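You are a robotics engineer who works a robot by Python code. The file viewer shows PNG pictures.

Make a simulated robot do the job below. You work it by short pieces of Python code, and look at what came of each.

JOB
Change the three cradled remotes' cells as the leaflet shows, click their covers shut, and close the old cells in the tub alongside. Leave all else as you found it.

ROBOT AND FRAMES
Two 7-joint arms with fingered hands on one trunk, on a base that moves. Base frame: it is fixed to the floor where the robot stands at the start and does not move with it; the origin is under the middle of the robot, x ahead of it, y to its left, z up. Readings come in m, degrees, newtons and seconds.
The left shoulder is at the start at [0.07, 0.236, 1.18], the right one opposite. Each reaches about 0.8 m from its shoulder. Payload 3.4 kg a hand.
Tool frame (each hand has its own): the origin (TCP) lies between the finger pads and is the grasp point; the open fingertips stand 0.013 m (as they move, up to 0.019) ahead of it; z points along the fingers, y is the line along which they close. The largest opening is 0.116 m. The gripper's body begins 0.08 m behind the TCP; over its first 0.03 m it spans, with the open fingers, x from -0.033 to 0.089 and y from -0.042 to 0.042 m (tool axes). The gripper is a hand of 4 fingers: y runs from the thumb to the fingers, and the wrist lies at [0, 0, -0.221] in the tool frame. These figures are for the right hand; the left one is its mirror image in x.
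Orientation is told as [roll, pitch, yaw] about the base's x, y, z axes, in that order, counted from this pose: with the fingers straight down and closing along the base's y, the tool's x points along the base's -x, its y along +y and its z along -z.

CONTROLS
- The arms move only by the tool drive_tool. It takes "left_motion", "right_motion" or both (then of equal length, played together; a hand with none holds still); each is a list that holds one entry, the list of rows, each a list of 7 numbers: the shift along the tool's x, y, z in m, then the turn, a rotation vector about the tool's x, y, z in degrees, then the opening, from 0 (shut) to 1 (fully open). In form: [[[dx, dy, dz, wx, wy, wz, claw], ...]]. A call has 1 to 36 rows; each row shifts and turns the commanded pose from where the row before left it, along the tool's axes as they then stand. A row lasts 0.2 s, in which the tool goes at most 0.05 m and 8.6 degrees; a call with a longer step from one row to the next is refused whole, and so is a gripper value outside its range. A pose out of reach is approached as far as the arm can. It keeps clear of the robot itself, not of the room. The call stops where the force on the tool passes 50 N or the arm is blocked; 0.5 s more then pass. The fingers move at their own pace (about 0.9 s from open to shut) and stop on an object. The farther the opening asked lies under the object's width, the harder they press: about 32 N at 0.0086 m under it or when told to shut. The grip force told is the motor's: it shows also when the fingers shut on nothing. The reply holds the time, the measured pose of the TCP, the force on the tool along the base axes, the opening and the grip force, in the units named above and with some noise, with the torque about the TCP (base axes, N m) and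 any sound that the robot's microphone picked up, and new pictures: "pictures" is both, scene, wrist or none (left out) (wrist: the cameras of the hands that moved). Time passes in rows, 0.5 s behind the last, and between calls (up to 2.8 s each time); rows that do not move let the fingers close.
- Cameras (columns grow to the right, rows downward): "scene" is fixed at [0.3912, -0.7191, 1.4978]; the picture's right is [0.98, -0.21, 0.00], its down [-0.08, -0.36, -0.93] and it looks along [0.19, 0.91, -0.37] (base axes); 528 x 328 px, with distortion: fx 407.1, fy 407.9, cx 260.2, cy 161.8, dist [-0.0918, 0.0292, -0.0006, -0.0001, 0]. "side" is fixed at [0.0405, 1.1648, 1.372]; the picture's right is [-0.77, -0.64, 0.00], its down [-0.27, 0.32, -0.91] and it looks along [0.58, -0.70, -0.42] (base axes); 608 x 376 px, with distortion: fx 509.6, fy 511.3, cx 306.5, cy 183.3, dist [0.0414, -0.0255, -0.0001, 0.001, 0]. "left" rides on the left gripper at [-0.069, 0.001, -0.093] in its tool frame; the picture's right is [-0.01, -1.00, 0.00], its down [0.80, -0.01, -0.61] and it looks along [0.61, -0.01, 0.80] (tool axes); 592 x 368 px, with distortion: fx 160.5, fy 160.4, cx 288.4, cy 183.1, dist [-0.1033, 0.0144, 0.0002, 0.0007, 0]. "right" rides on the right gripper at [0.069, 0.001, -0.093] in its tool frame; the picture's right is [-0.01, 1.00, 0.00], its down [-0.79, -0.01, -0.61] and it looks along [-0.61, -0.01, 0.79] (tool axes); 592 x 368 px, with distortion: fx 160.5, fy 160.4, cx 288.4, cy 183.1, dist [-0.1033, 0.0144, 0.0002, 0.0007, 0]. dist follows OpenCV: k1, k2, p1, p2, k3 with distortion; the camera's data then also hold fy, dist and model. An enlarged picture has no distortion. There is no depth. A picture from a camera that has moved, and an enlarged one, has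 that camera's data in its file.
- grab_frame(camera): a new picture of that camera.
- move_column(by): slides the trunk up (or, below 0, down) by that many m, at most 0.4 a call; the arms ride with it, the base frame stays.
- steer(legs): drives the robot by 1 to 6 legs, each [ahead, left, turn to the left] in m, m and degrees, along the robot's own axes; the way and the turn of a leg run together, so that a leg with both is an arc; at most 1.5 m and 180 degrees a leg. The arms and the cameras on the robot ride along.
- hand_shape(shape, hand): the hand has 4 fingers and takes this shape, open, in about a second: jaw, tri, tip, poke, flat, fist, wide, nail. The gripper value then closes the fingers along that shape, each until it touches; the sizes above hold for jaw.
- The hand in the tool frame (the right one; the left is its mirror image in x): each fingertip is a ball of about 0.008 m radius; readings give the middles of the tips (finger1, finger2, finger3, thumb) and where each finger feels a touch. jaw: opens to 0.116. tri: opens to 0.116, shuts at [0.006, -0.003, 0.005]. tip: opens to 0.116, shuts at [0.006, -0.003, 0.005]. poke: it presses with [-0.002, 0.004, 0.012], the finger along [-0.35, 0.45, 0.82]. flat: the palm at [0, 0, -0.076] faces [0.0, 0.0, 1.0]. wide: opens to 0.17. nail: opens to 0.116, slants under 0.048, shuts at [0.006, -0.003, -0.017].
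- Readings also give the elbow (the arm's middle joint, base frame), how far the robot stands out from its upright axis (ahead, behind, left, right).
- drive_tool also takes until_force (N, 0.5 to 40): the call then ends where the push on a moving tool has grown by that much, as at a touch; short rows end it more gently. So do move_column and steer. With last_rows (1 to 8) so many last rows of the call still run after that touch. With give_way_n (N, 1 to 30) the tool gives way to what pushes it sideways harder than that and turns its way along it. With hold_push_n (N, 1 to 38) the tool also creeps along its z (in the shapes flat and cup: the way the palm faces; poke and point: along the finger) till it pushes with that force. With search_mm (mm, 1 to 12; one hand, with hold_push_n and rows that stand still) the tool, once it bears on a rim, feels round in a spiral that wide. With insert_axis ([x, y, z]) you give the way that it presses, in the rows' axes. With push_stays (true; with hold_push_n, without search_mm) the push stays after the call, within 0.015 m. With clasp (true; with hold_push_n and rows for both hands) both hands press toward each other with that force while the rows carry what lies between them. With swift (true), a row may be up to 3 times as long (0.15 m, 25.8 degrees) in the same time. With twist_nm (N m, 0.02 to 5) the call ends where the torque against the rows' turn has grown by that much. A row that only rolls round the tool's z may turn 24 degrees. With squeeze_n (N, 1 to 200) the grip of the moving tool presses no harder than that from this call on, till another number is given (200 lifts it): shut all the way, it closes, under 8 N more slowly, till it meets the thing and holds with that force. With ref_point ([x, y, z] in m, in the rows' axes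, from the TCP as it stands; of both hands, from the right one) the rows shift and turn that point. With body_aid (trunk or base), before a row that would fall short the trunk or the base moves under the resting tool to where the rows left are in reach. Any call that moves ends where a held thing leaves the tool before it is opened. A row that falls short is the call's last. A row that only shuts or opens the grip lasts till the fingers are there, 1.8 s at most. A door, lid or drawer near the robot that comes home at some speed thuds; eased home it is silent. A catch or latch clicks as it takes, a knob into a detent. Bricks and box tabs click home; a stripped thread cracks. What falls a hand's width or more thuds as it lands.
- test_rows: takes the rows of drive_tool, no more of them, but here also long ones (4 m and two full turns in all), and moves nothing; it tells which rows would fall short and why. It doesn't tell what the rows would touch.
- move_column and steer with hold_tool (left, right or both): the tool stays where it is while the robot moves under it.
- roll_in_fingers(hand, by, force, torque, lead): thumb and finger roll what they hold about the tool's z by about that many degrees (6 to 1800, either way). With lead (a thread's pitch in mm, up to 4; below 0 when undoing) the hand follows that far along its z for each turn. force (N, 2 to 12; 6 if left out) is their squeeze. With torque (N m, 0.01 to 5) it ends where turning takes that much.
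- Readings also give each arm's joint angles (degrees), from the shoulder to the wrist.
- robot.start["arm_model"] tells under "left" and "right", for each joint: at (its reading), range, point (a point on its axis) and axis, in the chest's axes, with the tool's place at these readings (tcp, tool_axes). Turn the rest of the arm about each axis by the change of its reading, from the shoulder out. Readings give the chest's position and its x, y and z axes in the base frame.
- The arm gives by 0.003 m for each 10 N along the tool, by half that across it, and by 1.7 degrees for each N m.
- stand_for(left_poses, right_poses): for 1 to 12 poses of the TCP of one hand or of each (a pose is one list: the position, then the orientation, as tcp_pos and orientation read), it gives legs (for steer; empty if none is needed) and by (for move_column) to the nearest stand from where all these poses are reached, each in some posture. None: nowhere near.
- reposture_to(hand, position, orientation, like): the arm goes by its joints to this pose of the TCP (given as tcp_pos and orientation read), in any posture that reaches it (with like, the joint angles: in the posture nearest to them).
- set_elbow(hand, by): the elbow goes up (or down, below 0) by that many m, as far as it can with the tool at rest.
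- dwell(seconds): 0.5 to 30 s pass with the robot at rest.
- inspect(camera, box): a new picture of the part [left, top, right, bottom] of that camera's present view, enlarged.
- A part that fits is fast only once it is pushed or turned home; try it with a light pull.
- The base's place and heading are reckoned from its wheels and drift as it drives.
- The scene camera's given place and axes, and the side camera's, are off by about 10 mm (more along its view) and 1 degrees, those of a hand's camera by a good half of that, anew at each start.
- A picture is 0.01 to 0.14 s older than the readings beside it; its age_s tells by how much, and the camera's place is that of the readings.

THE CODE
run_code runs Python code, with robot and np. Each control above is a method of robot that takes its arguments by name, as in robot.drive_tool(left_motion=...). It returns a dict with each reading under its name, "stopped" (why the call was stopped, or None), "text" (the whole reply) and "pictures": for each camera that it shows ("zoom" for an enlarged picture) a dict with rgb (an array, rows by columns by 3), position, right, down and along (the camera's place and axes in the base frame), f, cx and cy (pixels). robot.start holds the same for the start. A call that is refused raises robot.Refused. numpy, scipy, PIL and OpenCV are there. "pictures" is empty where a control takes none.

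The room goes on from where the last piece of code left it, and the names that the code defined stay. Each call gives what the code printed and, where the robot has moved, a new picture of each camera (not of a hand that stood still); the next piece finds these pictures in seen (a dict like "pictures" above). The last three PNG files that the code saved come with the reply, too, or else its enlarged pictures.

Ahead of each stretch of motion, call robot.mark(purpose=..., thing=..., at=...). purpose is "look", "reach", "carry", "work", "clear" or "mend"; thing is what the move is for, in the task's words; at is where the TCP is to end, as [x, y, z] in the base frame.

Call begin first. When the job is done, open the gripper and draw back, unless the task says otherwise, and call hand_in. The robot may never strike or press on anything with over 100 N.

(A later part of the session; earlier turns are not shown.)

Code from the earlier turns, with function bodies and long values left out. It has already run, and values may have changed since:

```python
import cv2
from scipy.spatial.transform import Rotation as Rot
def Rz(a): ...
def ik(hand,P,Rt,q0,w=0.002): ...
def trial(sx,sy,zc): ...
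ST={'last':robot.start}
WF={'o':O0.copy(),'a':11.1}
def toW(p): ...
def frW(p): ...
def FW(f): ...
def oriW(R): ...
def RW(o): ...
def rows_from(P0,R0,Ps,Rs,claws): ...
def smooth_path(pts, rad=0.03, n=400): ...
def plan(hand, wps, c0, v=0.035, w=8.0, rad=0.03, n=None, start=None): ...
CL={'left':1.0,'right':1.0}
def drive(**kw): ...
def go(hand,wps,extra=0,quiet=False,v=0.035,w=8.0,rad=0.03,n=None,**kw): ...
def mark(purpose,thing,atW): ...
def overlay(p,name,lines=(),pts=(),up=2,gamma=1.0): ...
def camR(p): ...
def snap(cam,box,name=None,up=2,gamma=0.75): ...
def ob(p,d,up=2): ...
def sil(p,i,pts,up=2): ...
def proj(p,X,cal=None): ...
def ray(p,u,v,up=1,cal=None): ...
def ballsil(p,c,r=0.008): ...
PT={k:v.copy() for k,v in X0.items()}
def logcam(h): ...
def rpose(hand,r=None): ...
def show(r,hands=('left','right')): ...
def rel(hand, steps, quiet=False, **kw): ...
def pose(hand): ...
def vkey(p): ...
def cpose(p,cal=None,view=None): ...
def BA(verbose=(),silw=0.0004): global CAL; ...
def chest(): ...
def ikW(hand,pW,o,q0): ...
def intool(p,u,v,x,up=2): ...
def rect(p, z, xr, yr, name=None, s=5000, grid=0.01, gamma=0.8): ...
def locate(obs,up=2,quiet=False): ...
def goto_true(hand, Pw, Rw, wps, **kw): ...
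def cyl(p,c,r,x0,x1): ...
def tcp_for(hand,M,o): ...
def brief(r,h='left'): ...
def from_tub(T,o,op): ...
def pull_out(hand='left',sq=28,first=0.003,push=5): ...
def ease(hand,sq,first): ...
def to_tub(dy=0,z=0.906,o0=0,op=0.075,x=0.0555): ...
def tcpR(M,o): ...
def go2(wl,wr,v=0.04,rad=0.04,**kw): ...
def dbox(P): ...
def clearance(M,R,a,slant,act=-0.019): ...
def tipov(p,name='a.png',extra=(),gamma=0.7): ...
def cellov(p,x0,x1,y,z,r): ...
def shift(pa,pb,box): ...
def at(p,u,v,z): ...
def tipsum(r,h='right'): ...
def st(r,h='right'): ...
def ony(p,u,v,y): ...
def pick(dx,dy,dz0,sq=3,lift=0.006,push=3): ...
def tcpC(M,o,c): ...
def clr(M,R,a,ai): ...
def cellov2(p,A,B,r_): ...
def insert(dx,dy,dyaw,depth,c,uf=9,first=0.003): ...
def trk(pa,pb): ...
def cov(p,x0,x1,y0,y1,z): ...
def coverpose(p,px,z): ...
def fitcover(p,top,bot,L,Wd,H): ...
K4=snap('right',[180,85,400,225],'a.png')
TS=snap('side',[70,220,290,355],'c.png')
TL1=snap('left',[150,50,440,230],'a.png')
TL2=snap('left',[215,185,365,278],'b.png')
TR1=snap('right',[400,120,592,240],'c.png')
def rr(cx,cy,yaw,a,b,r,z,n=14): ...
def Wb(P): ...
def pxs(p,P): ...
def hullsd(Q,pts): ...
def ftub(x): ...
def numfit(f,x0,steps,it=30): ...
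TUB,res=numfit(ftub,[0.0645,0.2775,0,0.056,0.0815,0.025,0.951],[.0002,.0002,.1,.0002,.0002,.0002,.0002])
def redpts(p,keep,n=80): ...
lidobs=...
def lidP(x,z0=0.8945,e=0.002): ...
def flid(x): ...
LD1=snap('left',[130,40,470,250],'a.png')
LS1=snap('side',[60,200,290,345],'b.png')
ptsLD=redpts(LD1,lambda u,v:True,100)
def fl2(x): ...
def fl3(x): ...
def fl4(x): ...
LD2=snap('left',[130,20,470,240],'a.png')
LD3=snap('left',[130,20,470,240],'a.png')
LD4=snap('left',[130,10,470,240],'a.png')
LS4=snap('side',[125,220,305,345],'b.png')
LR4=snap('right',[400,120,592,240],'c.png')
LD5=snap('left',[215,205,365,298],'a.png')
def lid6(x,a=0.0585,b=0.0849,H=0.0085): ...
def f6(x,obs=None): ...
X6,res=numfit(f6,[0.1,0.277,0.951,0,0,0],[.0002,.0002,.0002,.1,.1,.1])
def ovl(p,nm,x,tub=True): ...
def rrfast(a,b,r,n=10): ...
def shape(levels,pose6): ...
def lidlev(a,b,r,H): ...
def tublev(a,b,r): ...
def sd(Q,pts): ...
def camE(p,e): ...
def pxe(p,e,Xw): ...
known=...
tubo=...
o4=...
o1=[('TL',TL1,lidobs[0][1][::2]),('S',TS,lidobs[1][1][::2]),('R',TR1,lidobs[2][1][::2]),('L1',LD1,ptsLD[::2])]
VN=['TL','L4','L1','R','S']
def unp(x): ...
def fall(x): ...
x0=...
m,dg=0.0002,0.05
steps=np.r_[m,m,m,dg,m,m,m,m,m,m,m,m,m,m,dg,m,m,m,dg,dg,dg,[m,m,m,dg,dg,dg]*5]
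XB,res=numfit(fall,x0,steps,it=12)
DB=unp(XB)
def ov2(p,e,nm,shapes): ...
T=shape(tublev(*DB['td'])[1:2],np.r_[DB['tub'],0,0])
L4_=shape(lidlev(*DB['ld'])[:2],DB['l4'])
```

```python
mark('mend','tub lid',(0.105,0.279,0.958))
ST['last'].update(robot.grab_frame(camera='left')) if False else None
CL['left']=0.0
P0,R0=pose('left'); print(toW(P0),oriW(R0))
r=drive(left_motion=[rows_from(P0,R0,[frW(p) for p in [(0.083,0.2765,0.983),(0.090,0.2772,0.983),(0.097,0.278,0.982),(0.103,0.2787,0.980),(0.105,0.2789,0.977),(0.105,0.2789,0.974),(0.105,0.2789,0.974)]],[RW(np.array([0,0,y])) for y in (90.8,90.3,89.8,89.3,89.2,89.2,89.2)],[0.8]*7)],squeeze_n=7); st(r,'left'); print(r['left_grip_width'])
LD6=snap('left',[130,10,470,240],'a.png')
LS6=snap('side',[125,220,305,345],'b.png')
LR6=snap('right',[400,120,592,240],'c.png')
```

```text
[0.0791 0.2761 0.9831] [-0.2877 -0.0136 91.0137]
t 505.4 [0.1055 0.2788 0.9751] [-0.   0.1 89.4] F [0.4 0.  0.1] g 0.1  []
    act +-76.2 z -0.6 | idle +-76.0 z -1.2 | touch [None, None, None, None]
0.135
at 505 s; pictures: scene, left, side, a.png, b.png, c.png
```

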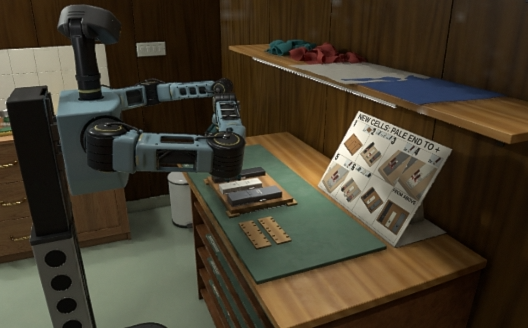

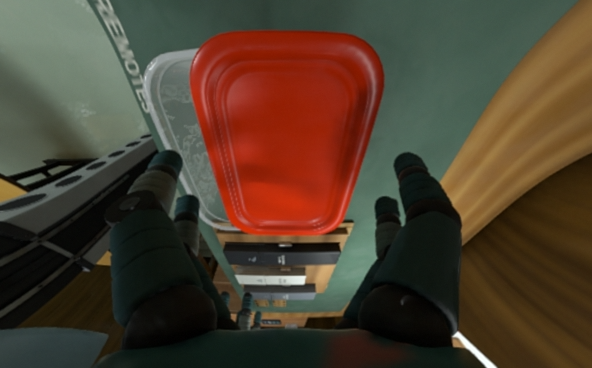

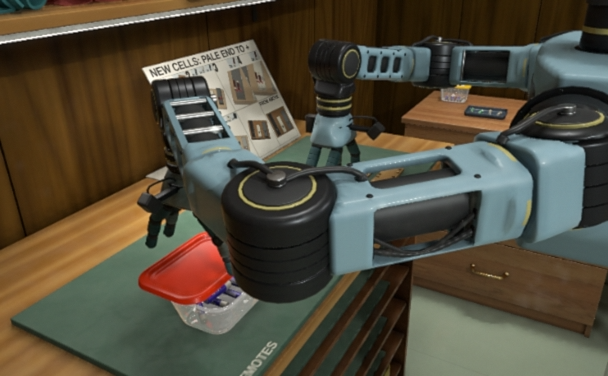

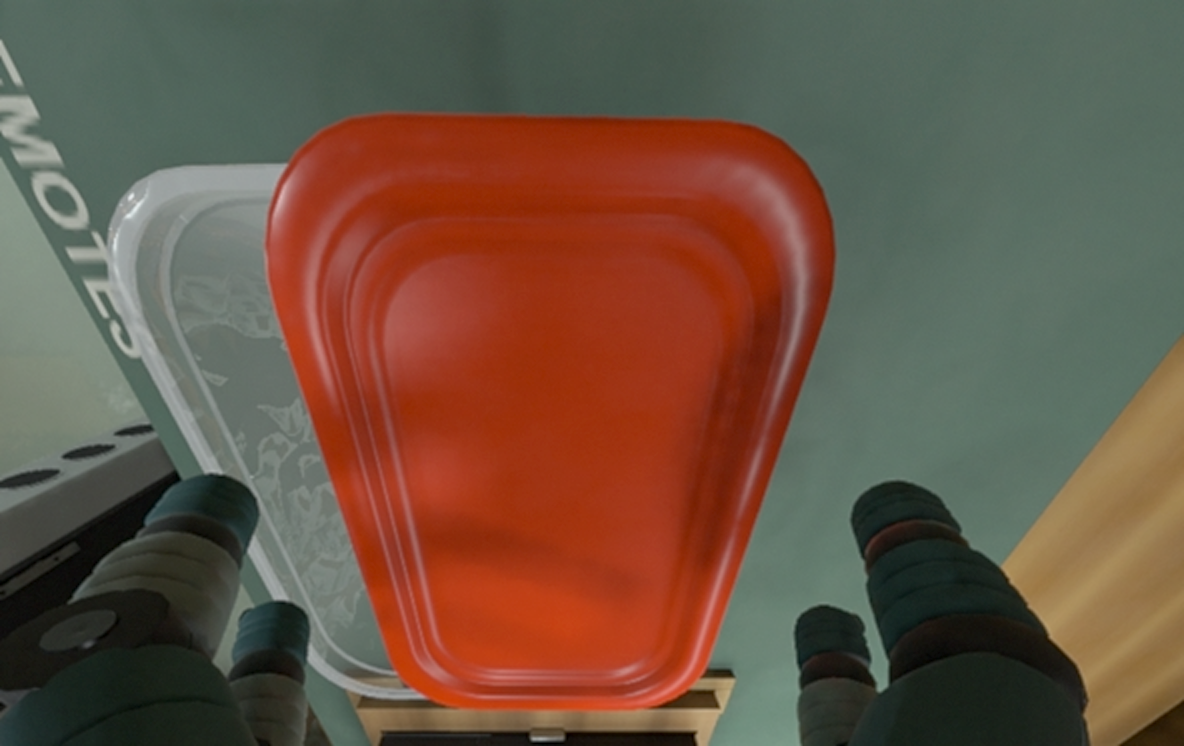

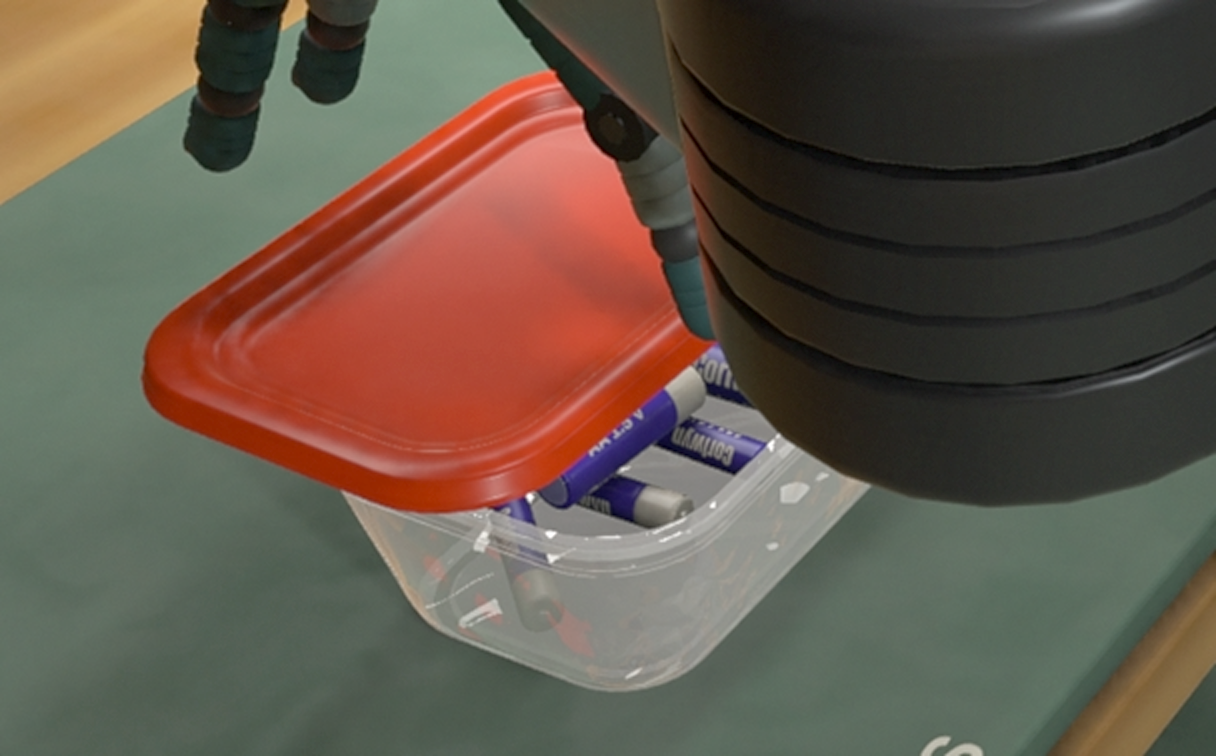

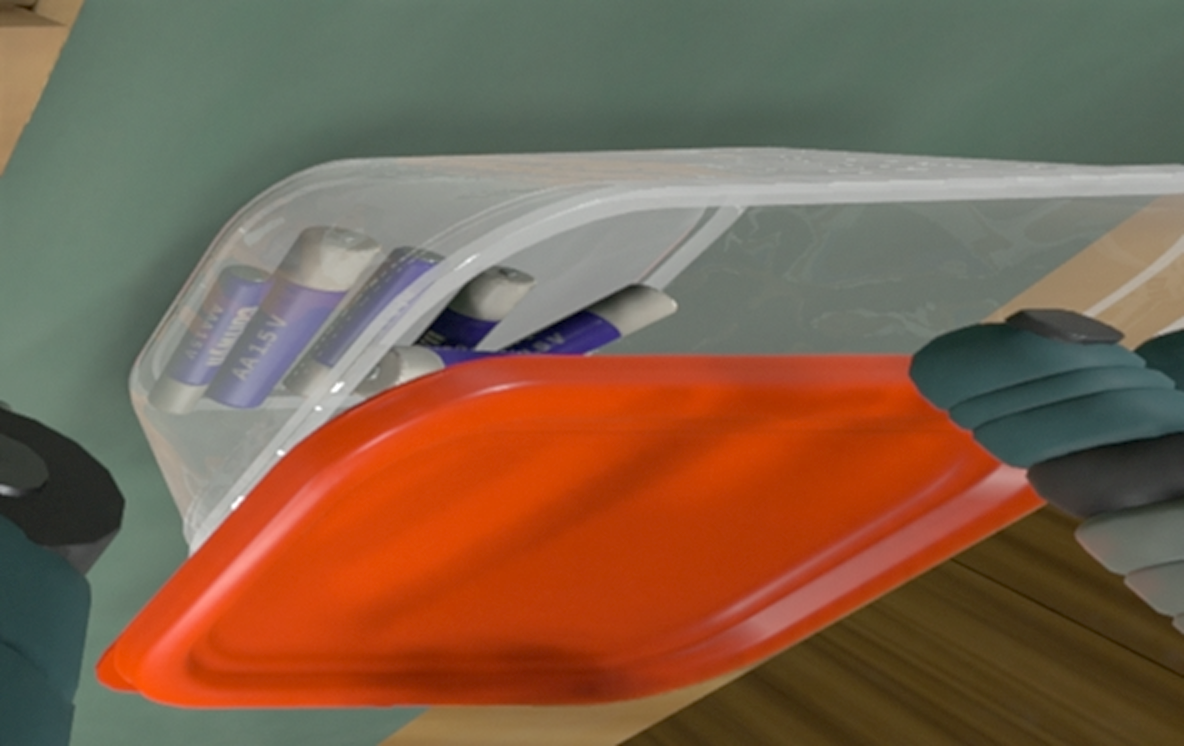

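```python
E0=np.r_[0,0,0,0.35,0.1,-0.2]
def lidrel(p,keep,x0,free=6,n=100):
    pts=redpts(p,keep,n)
    def f(x):
        x6=np.r_[x,np.zeros(6-len(x))]
        return np.r_[sd(pxe(p,E0,shape(lidlev(*DB['ld']),x6)),pts),x6[4:]*1.0]
    x,res=numfit(f,x0[:free],[m,m,m,dg,dg,dg][:free],it=10)
    print('lid',x.round(4),'rel tcp mm',((x[:3]-toW(p['P']))*1e3).round(1),'hand',oriW(p['R']).round(2),'res',res.std().round(2)); return x
k2=lambda u,v: not(440<v<520) and not(570<v<640) and v<742
x=lidrel(LD2,k2,[0.22,0.277,0.892,0,0,0])
x=lidrel(LD3,k2,[0.22,0.277,0.914,0,0,0])
x=lidrel(LD6,lambda u,v:True,[0.105,0.279,0.95,-1,0,0])
```

```text
lid [ 0.2204  0.2786  0.893  -0.9459  0.0596  0.1235] rel tcp mm [  0.    1.9 -10.4] hand [-0.11 -0.01 89.92] res 4.08
lid [ 0.2207  0.2782  0.9131 -0.8338  0.6351  0.2465] rel tcp mm [ -0.2   1.9 -11.7] hand [-0.06 -0.08 89.91] res 0.52
lid [ 0.1057  0.2793  0.9496 -0.9098 -0.3531 -0.1292] rel tcp mm [ -1.6   0.6 -24.8] hand [-0.02  0.25 89.32] res 0.72
at 505 s; pictures: none, as the robot has not moved
```

```python
r=rel('left',[(-0.0005,0.0003,-0.006,0.8),(-0.0005,0.0002,-0.006,0.78),(0,0,-0.0035,0.76),(0,0,-0.002,0.76),(0,0,0,0.76)],quiet=True,until_force=4); st(r,'left'); print(r['left_grip_width'])
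LD7=snap('left',[130,10,470,250],'a.png')
x=lidrel(LD7,lambda u,v: v<420 or v>640,[0.105,0.279,0.95,-1,0,0])
LR7=snap('right',[400,120,592,240],'c.png')
```

```text
t 506.8 [0.1043 0.2803 0.9575] [ 0.1  0.1 89.3] F [-0.2  0.6 -0.3] g 0.0  []
    act +-71.5 z 0.8 | idle +-72.0 z 0.7 | touch [None, None, None, None]
0.1271
lid [ 0.1051  0.2793  0.9496 -0.9261 -0.2025  0.1363] rel tcp mm [ 0.  -0.9 -7.5] hand [ 0.15  0.24 89.3 ] res 0.7
at 507 s; pictures: scene, left, side, a.png, c.png
```

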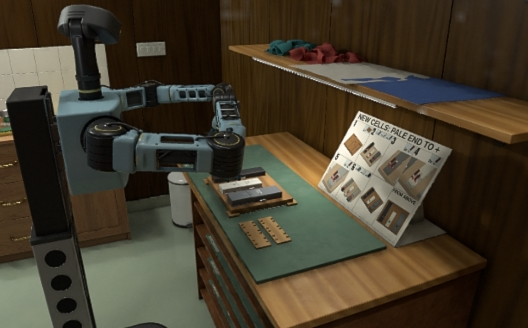

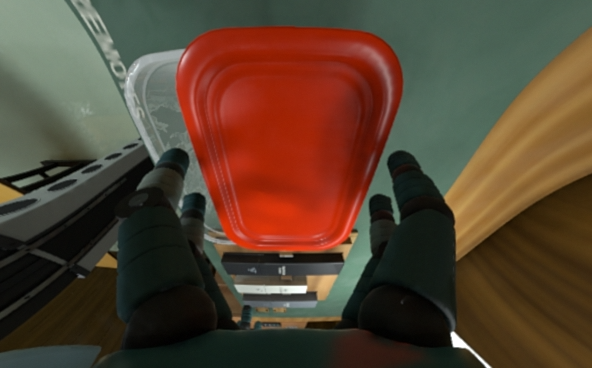

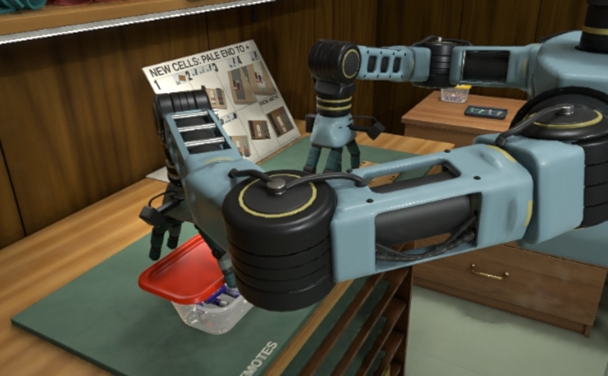

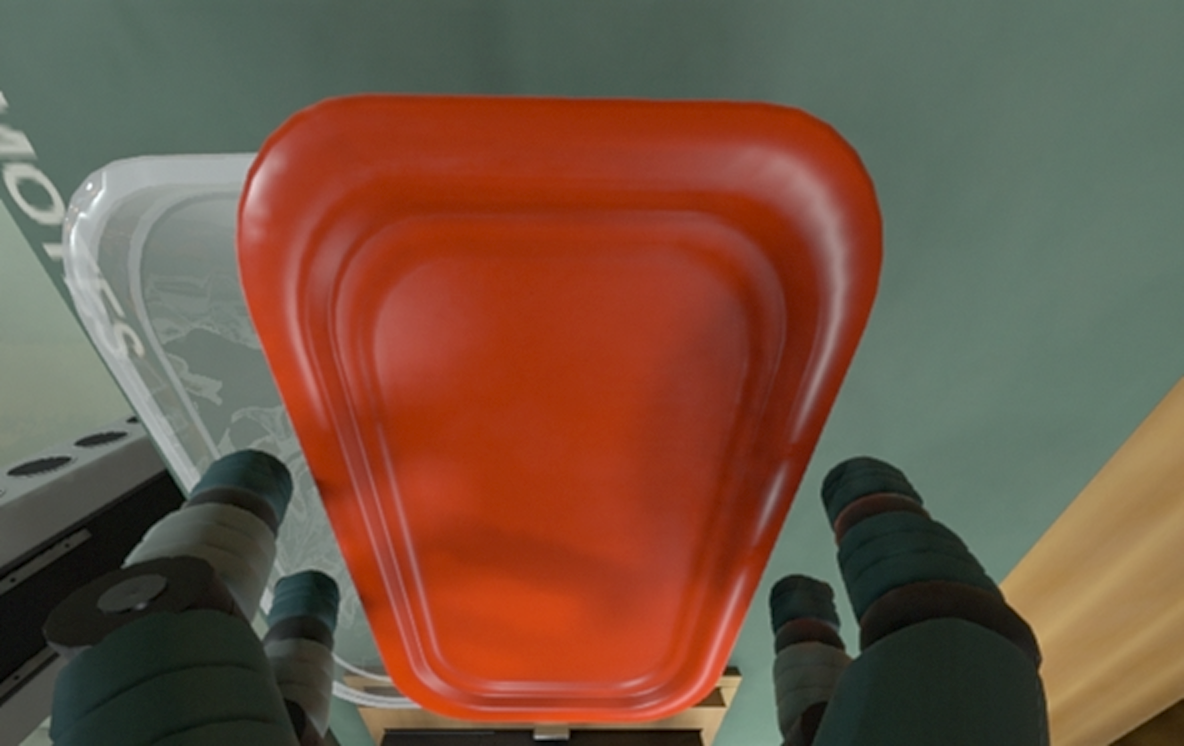

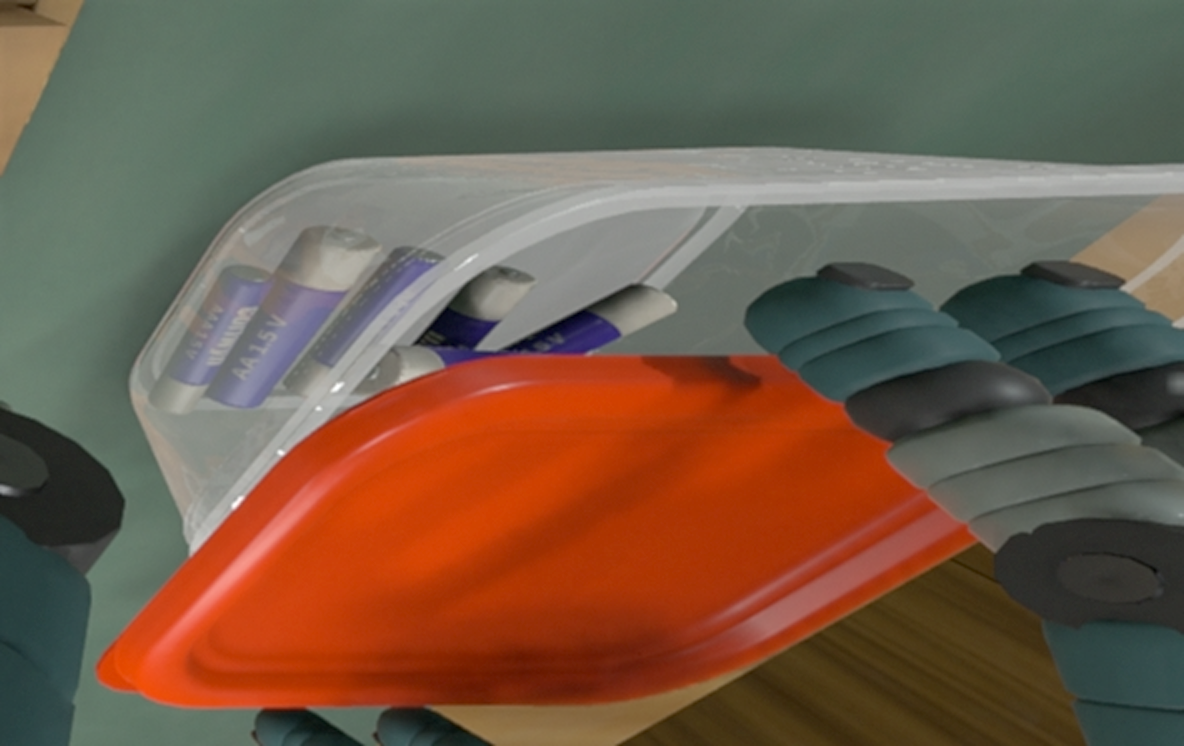

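```python
r=rel('left',[(0,0,0,0.0)],quiet=True,squeeze_n=7); st(r,'left'); print(r['left_grip_width'],r['left_fingertips'],r.get('left_touch'))
LD8=snap('left',[130,10,470,250],'a.png')
x=lidrel(LD8,lambda u,v: v<420 or v>640,[0.105,0.279,0.95,-1,0,0])
LR8=snap('right',[400,120,592,240],'c.png')
```

```text
t 508.1 [0.1043 0.2799 0.9588] [-0.   0.1 89.3] F [ 0.5 -0.2  3.2] g 7.2  []
    act +-64.8 z 5.0 | idle +-64.8 z 5.2 | touch [[58.2, 2.3], [58.7, 2.4], [-57.5, 2.6], [-57.7, 2.3]]
0.114 [[-0.0183, 0.0653, 0.0046], [0.0186, 0.0648, 0.0051], [0.0187, -0.0647, 0.0049], [-0.0185, -0.0644, 0.0058]] [[-0.0199, 0.0582, 0.0023], [0.019, 0.0587, 0.0024], [0.0193, -0.0575, 0.0026], [-0.0188, -0.0577, 0.0023]]
lid [ 0.105   0.2789  0.9496 -0.916  -0.2929 -0.1663] rel tcp mm [-0.7 -0.9 -8.5] hand [ 0.04  0.27 89.31] res 0.7
at 508 s; pictures: scene, left, side, a.png, c.png
```

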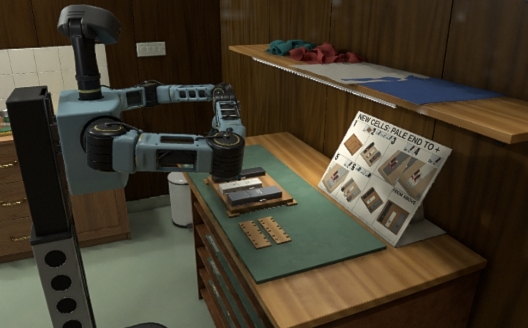

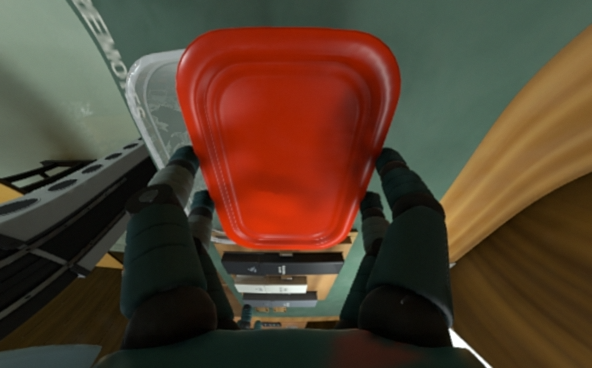

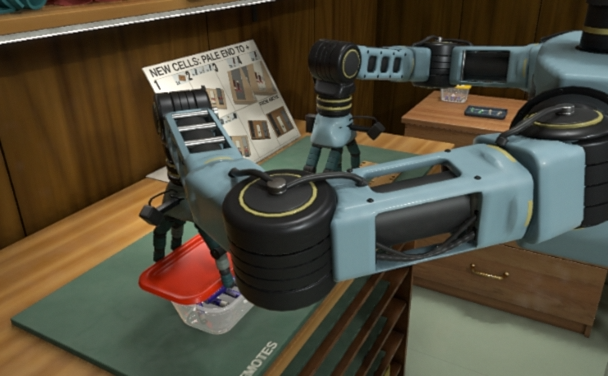

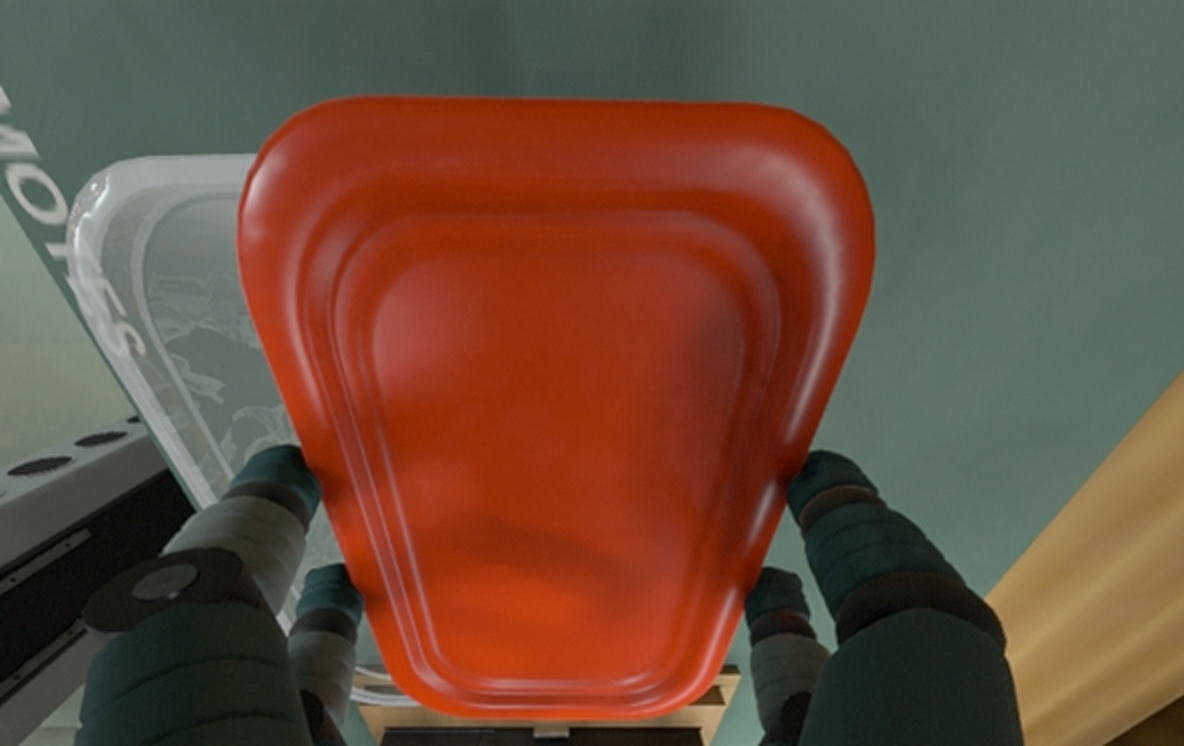

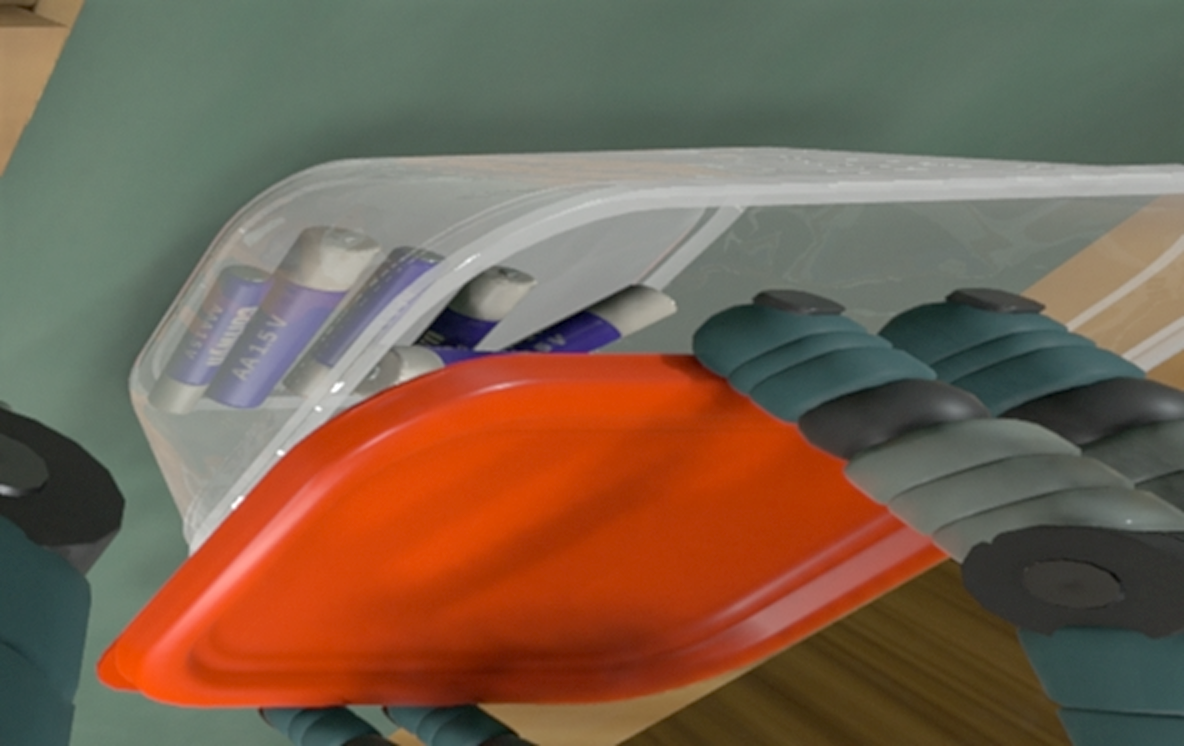

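```python
mark('carry','tub lid',(0.0655,0.2765,0.966))
P0,R0=pose('left'); Pw0=toW(P0); Rw0=Rz(WF['a']).T@R0
off=[(0,0,0.004),(-0.002,0,0.0085),(-0.012,-0.001,0.009),(-0.024,-0.002,0.009),(-0.034,-0.003,0.009),(-0.0388,-0.0034,0.0085),(-0.0388,-0.0034,0.0085)]
ys=[0,0,0.5,1.1,1.6,1.8,1.8]
r=drive(left_motion=[rows_from(P0,R0,[frW(Pw0+o) for o in off],[Rz(WF['a'])@Rz(y)@Rw0 for y in ys],[0.0]*7)]); st(r,'left'); print(r['left_grip_width'])
LD9=snap('left',[130,10,470,250],'a.png')
LS9=snap('side',[140,225,300,335],'b.png')
LR9=snap('right',[400,120,592,240],'c.png')
```

```text
t 510.1 [0.0662 0.2765 0.9658] [ 0.1 -0.  90.9] F [ 0.7  0.6 -0.3] g 7.3  []
    act +-64.4 z 5.0 | idle +-64.8 z 5.2 | touch [[57.6, 2.0], [58.4, 1.9], [-57.8, 2.0], [-58.5, 2.8]]
0.1139
at 510 s; pictures: scene, left, side, a.png, b.png, c.png
```

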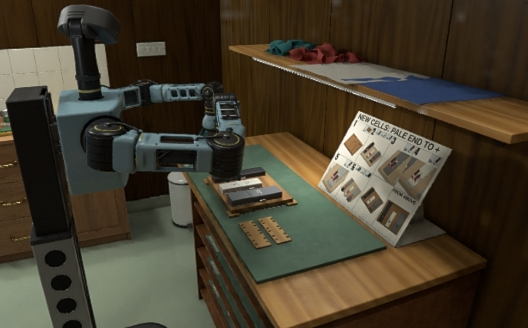

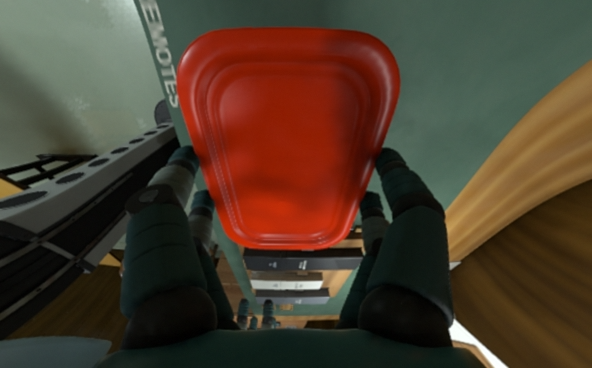

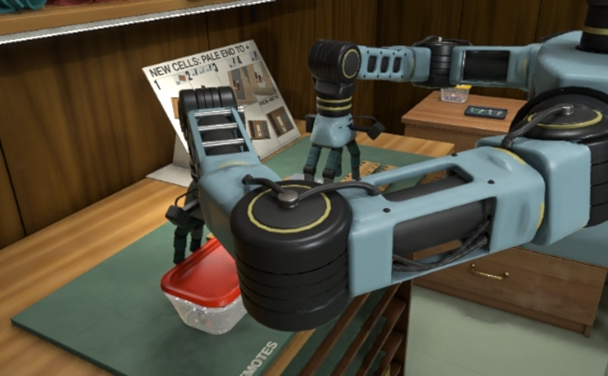

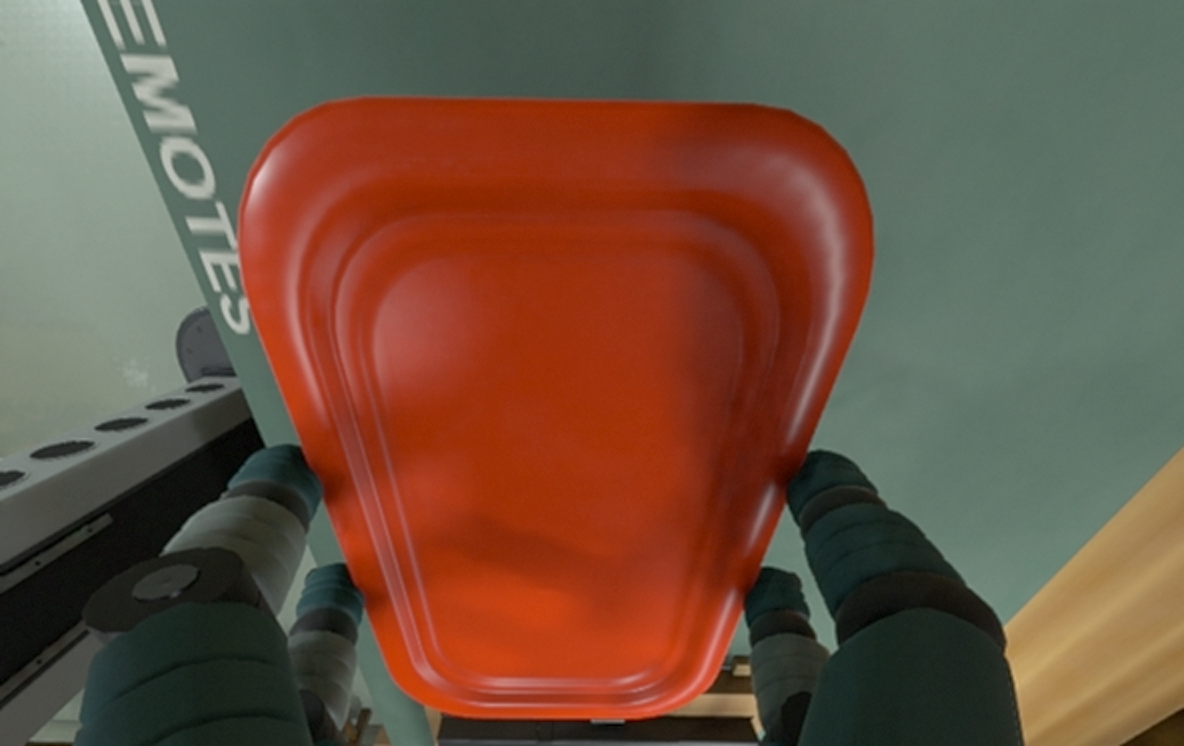

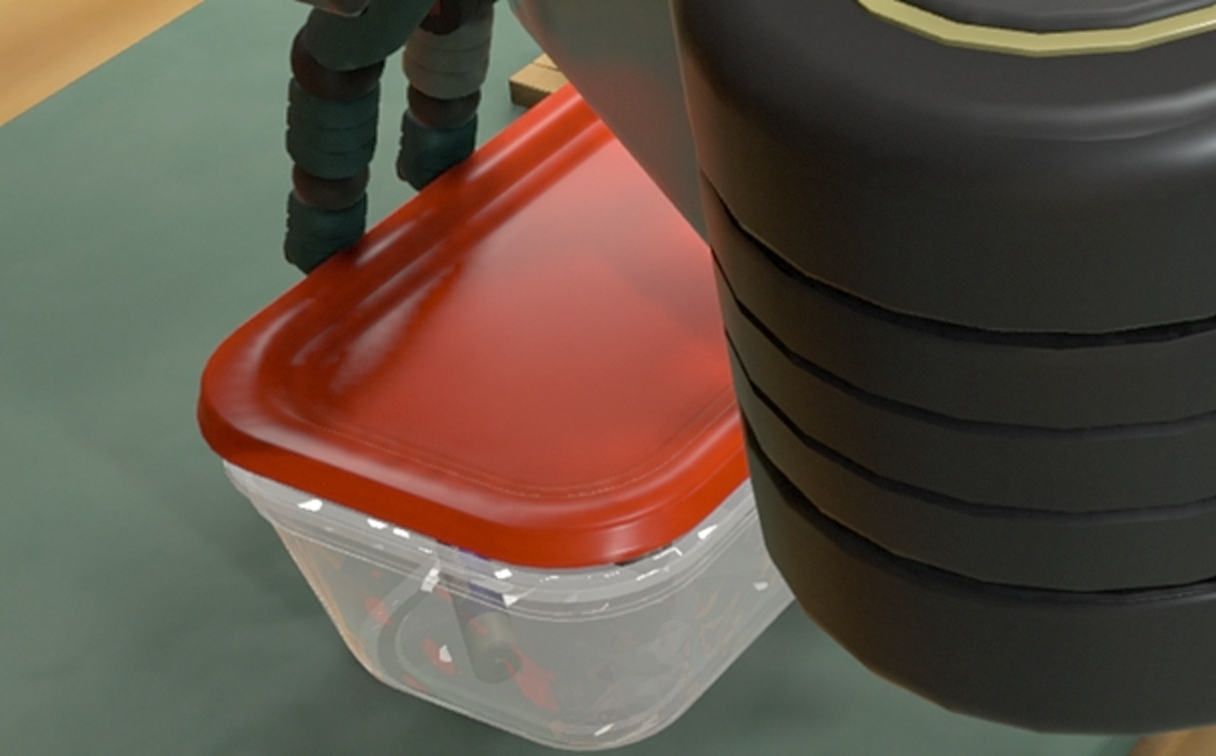

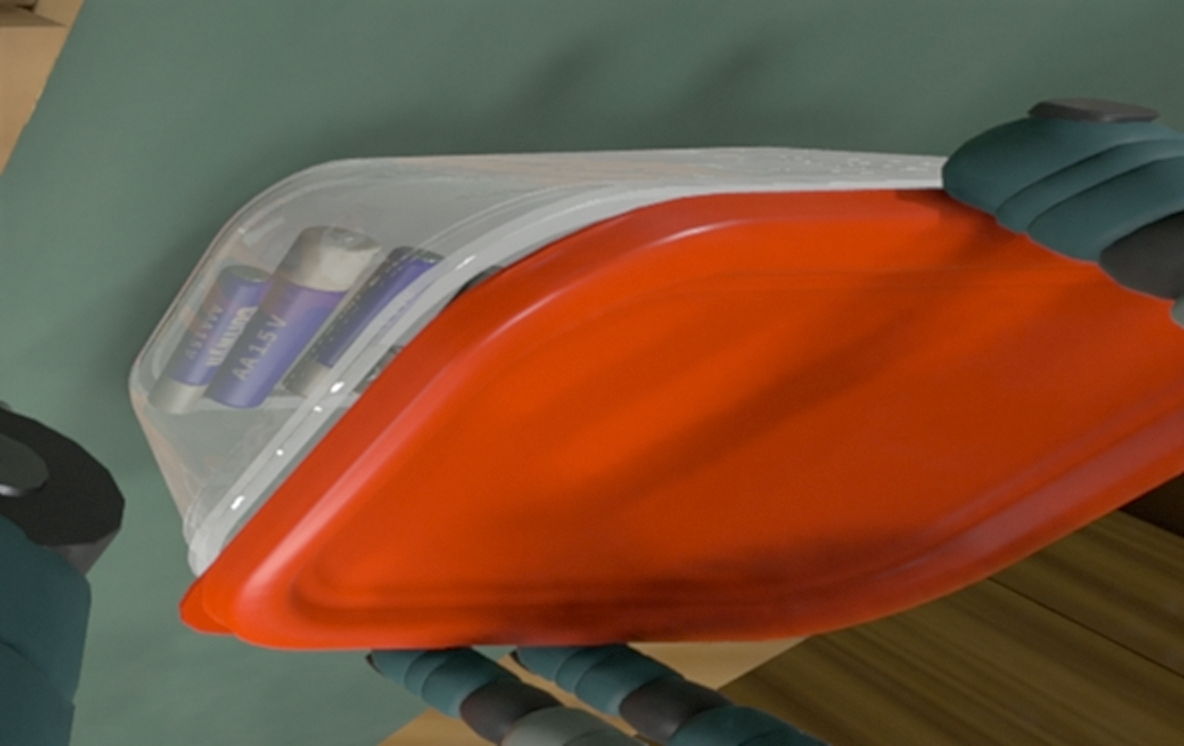

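```python
xl=lidrel(LD9,lambda u,v: v<420 or v>640,[0.066,0.276,0.957,0.8,0,0])
def lidfit(obs,x0,prior=None):
    def f(x):
        S=shape(lidlev(*DB['ld']),x); res=[sd(pxe(p,DB[v],S),pts) for v,p,pts in obs]
        return np.r_[np.concatenate(res),x[4:]*2]
    x,res=numfit(f,x0,[m,m,m,dg,dg,dg],it=10); print('lid',x.round(4),'minus tub mm',((x[:3]-DB['tub'][:3])*1e3).round(1),'dyaw',(x[3]-DB['tub'][3]).round(2),'res',res.std().round(2)); return x
ob9=[('S',LS9,redpts(LS9,lambda u,v: (u<295 or v>490 ) and u<742,50)),('R',LR9,redpts(LR9,lambda u,v: (v<560 and u<900) or (260<u<360 and v>600) or (u>660 and v>480),70))]
x9=lidfit(ob9,[0.063,0.276,0.958,0.8,0,0])
T=shape(tublev(*DB['td'])[1:2],np.r_[DB['tub'],0,0]); L9=shape(lidlev(*DB['ld'])[:2],x9)
ov2(LS9,DB['S'],'b.png',[T,L9]); ov2(LR9,DB['R'],'c.png',[T,L9])
```

```text
lid [ 0.0673  0.2755  0.9555  0.7648 -0.251   0.0106] rel tcp mm [-0.6 -0.9 -8.7] hand [ 0.11  0.03 90.9 ] res 0.99
lid [ 0.0637  0.2766  0.9578  1.1379  0.4065 -0.2718] minus tub mm [0.7 0.7 7.3] dyaw 0.33 res 0.92
at 510 s; pictures: b.png, c.png
```

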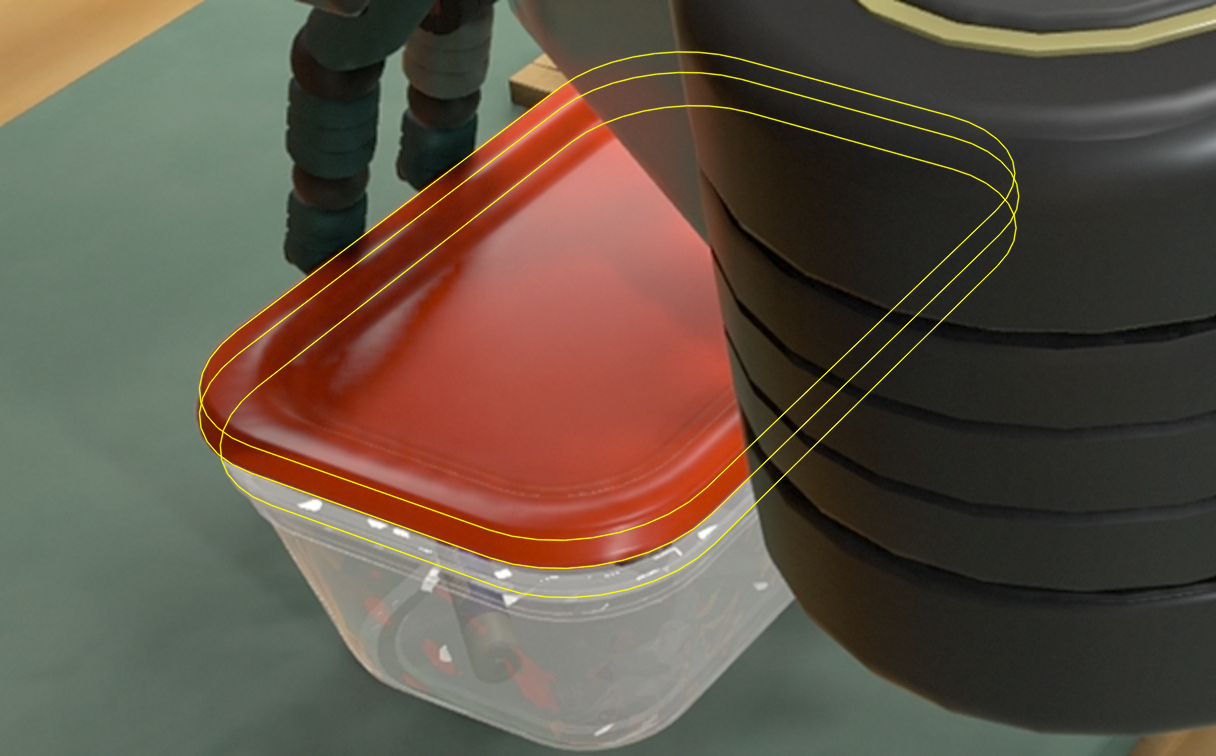

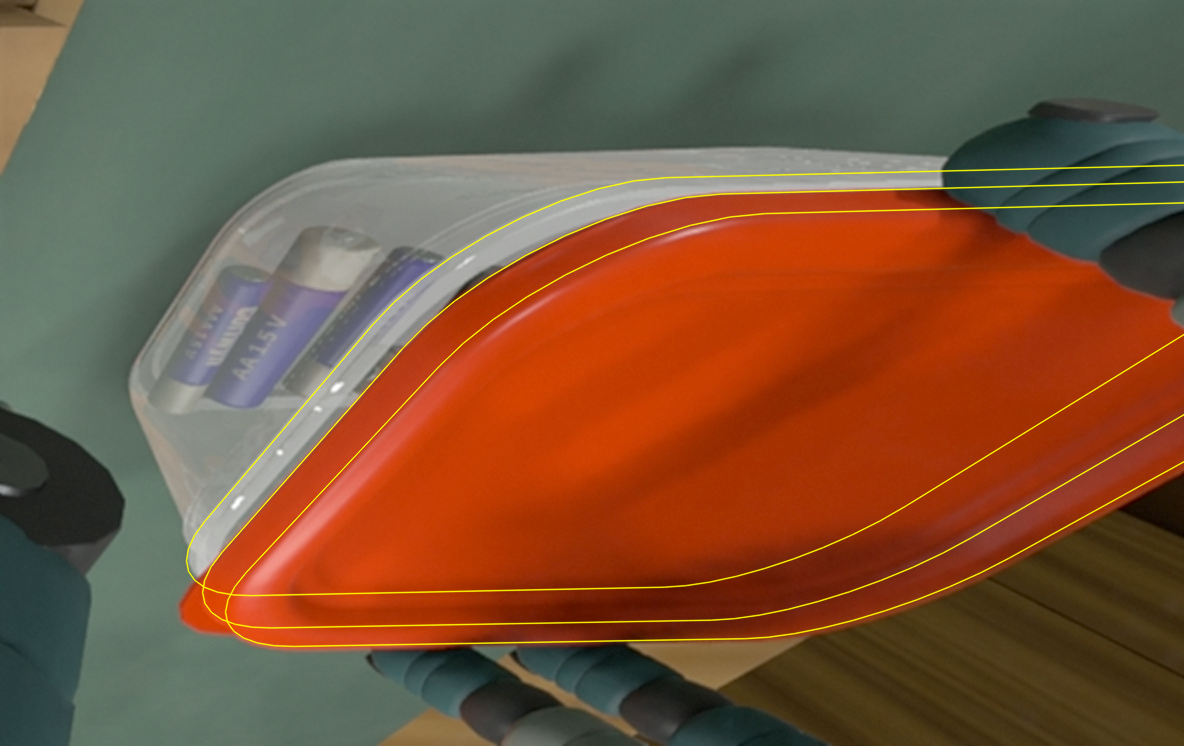

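```python
mark('carry','tub lid',(0.0657,0.2761,0.955))
r=rel('left',[(-0.0005,-0.0004,-0.002),(0,0,-0.002),(0,0,-0.002)]+[(0,0,-0.0013)]*6,quiet=True,until_force=4); st(r,'left'); print(r['left_grip_width'])
LDa=snap('left',[130,10,470,250],'a.png')
LSa=snap('side',[140,225,300,335],'b.png')
LRa=snap('right',[400,120,592,240],'c.png')
xl=lidrel(LDa,lambda u,v: v<420 or v>640,[0.066,0.276,0.95,0.8,0,0])
oba=[('S',LSa,redpts(LSa,lambda u,v: (u<295 or v>510 ) and u<742,50)),('R',LRa,redpts(LRa,lambda u,v: (v<530 and u<820) or (260<u<330 and v>580) or (u>660 and v>440),70))]
xa=lidfit(oba,[0.063,0.276,0.95,0.8,0,0])
```

```text
t 512.7 [0.0653 0.2758 0.9543] [ 0.1 -0.1 91. ] F [-0.1 -0.9  1.1] g 7.5 stopped in row 9 (left hand): the force on the tool changed  []
    act +-64.9 z 5.0 | idle +-64.8 z 5.2 | touch [[57.9, 2.0], [58.3, 2.3], [-57.9, 1.8], [-57.5, 1.8]]
0.1139
lid [ 0.0653  0.2742  0.9459  0.8812 -0.076  -0.0841] rel tcp mm [-0.6 -0.9 -8.9] hand [ 0.19 -0.04 91.01] res 0.66
lid [ 0.0629  0.2755  0.9468  0.9388  0.0383 -0.1216] minus tub mm [-0.2 -0.4 -3.7] dyaw 0.13 res 0.65
at 513 s; pictures: scene, left, side, a.png, b.png, c.png
```

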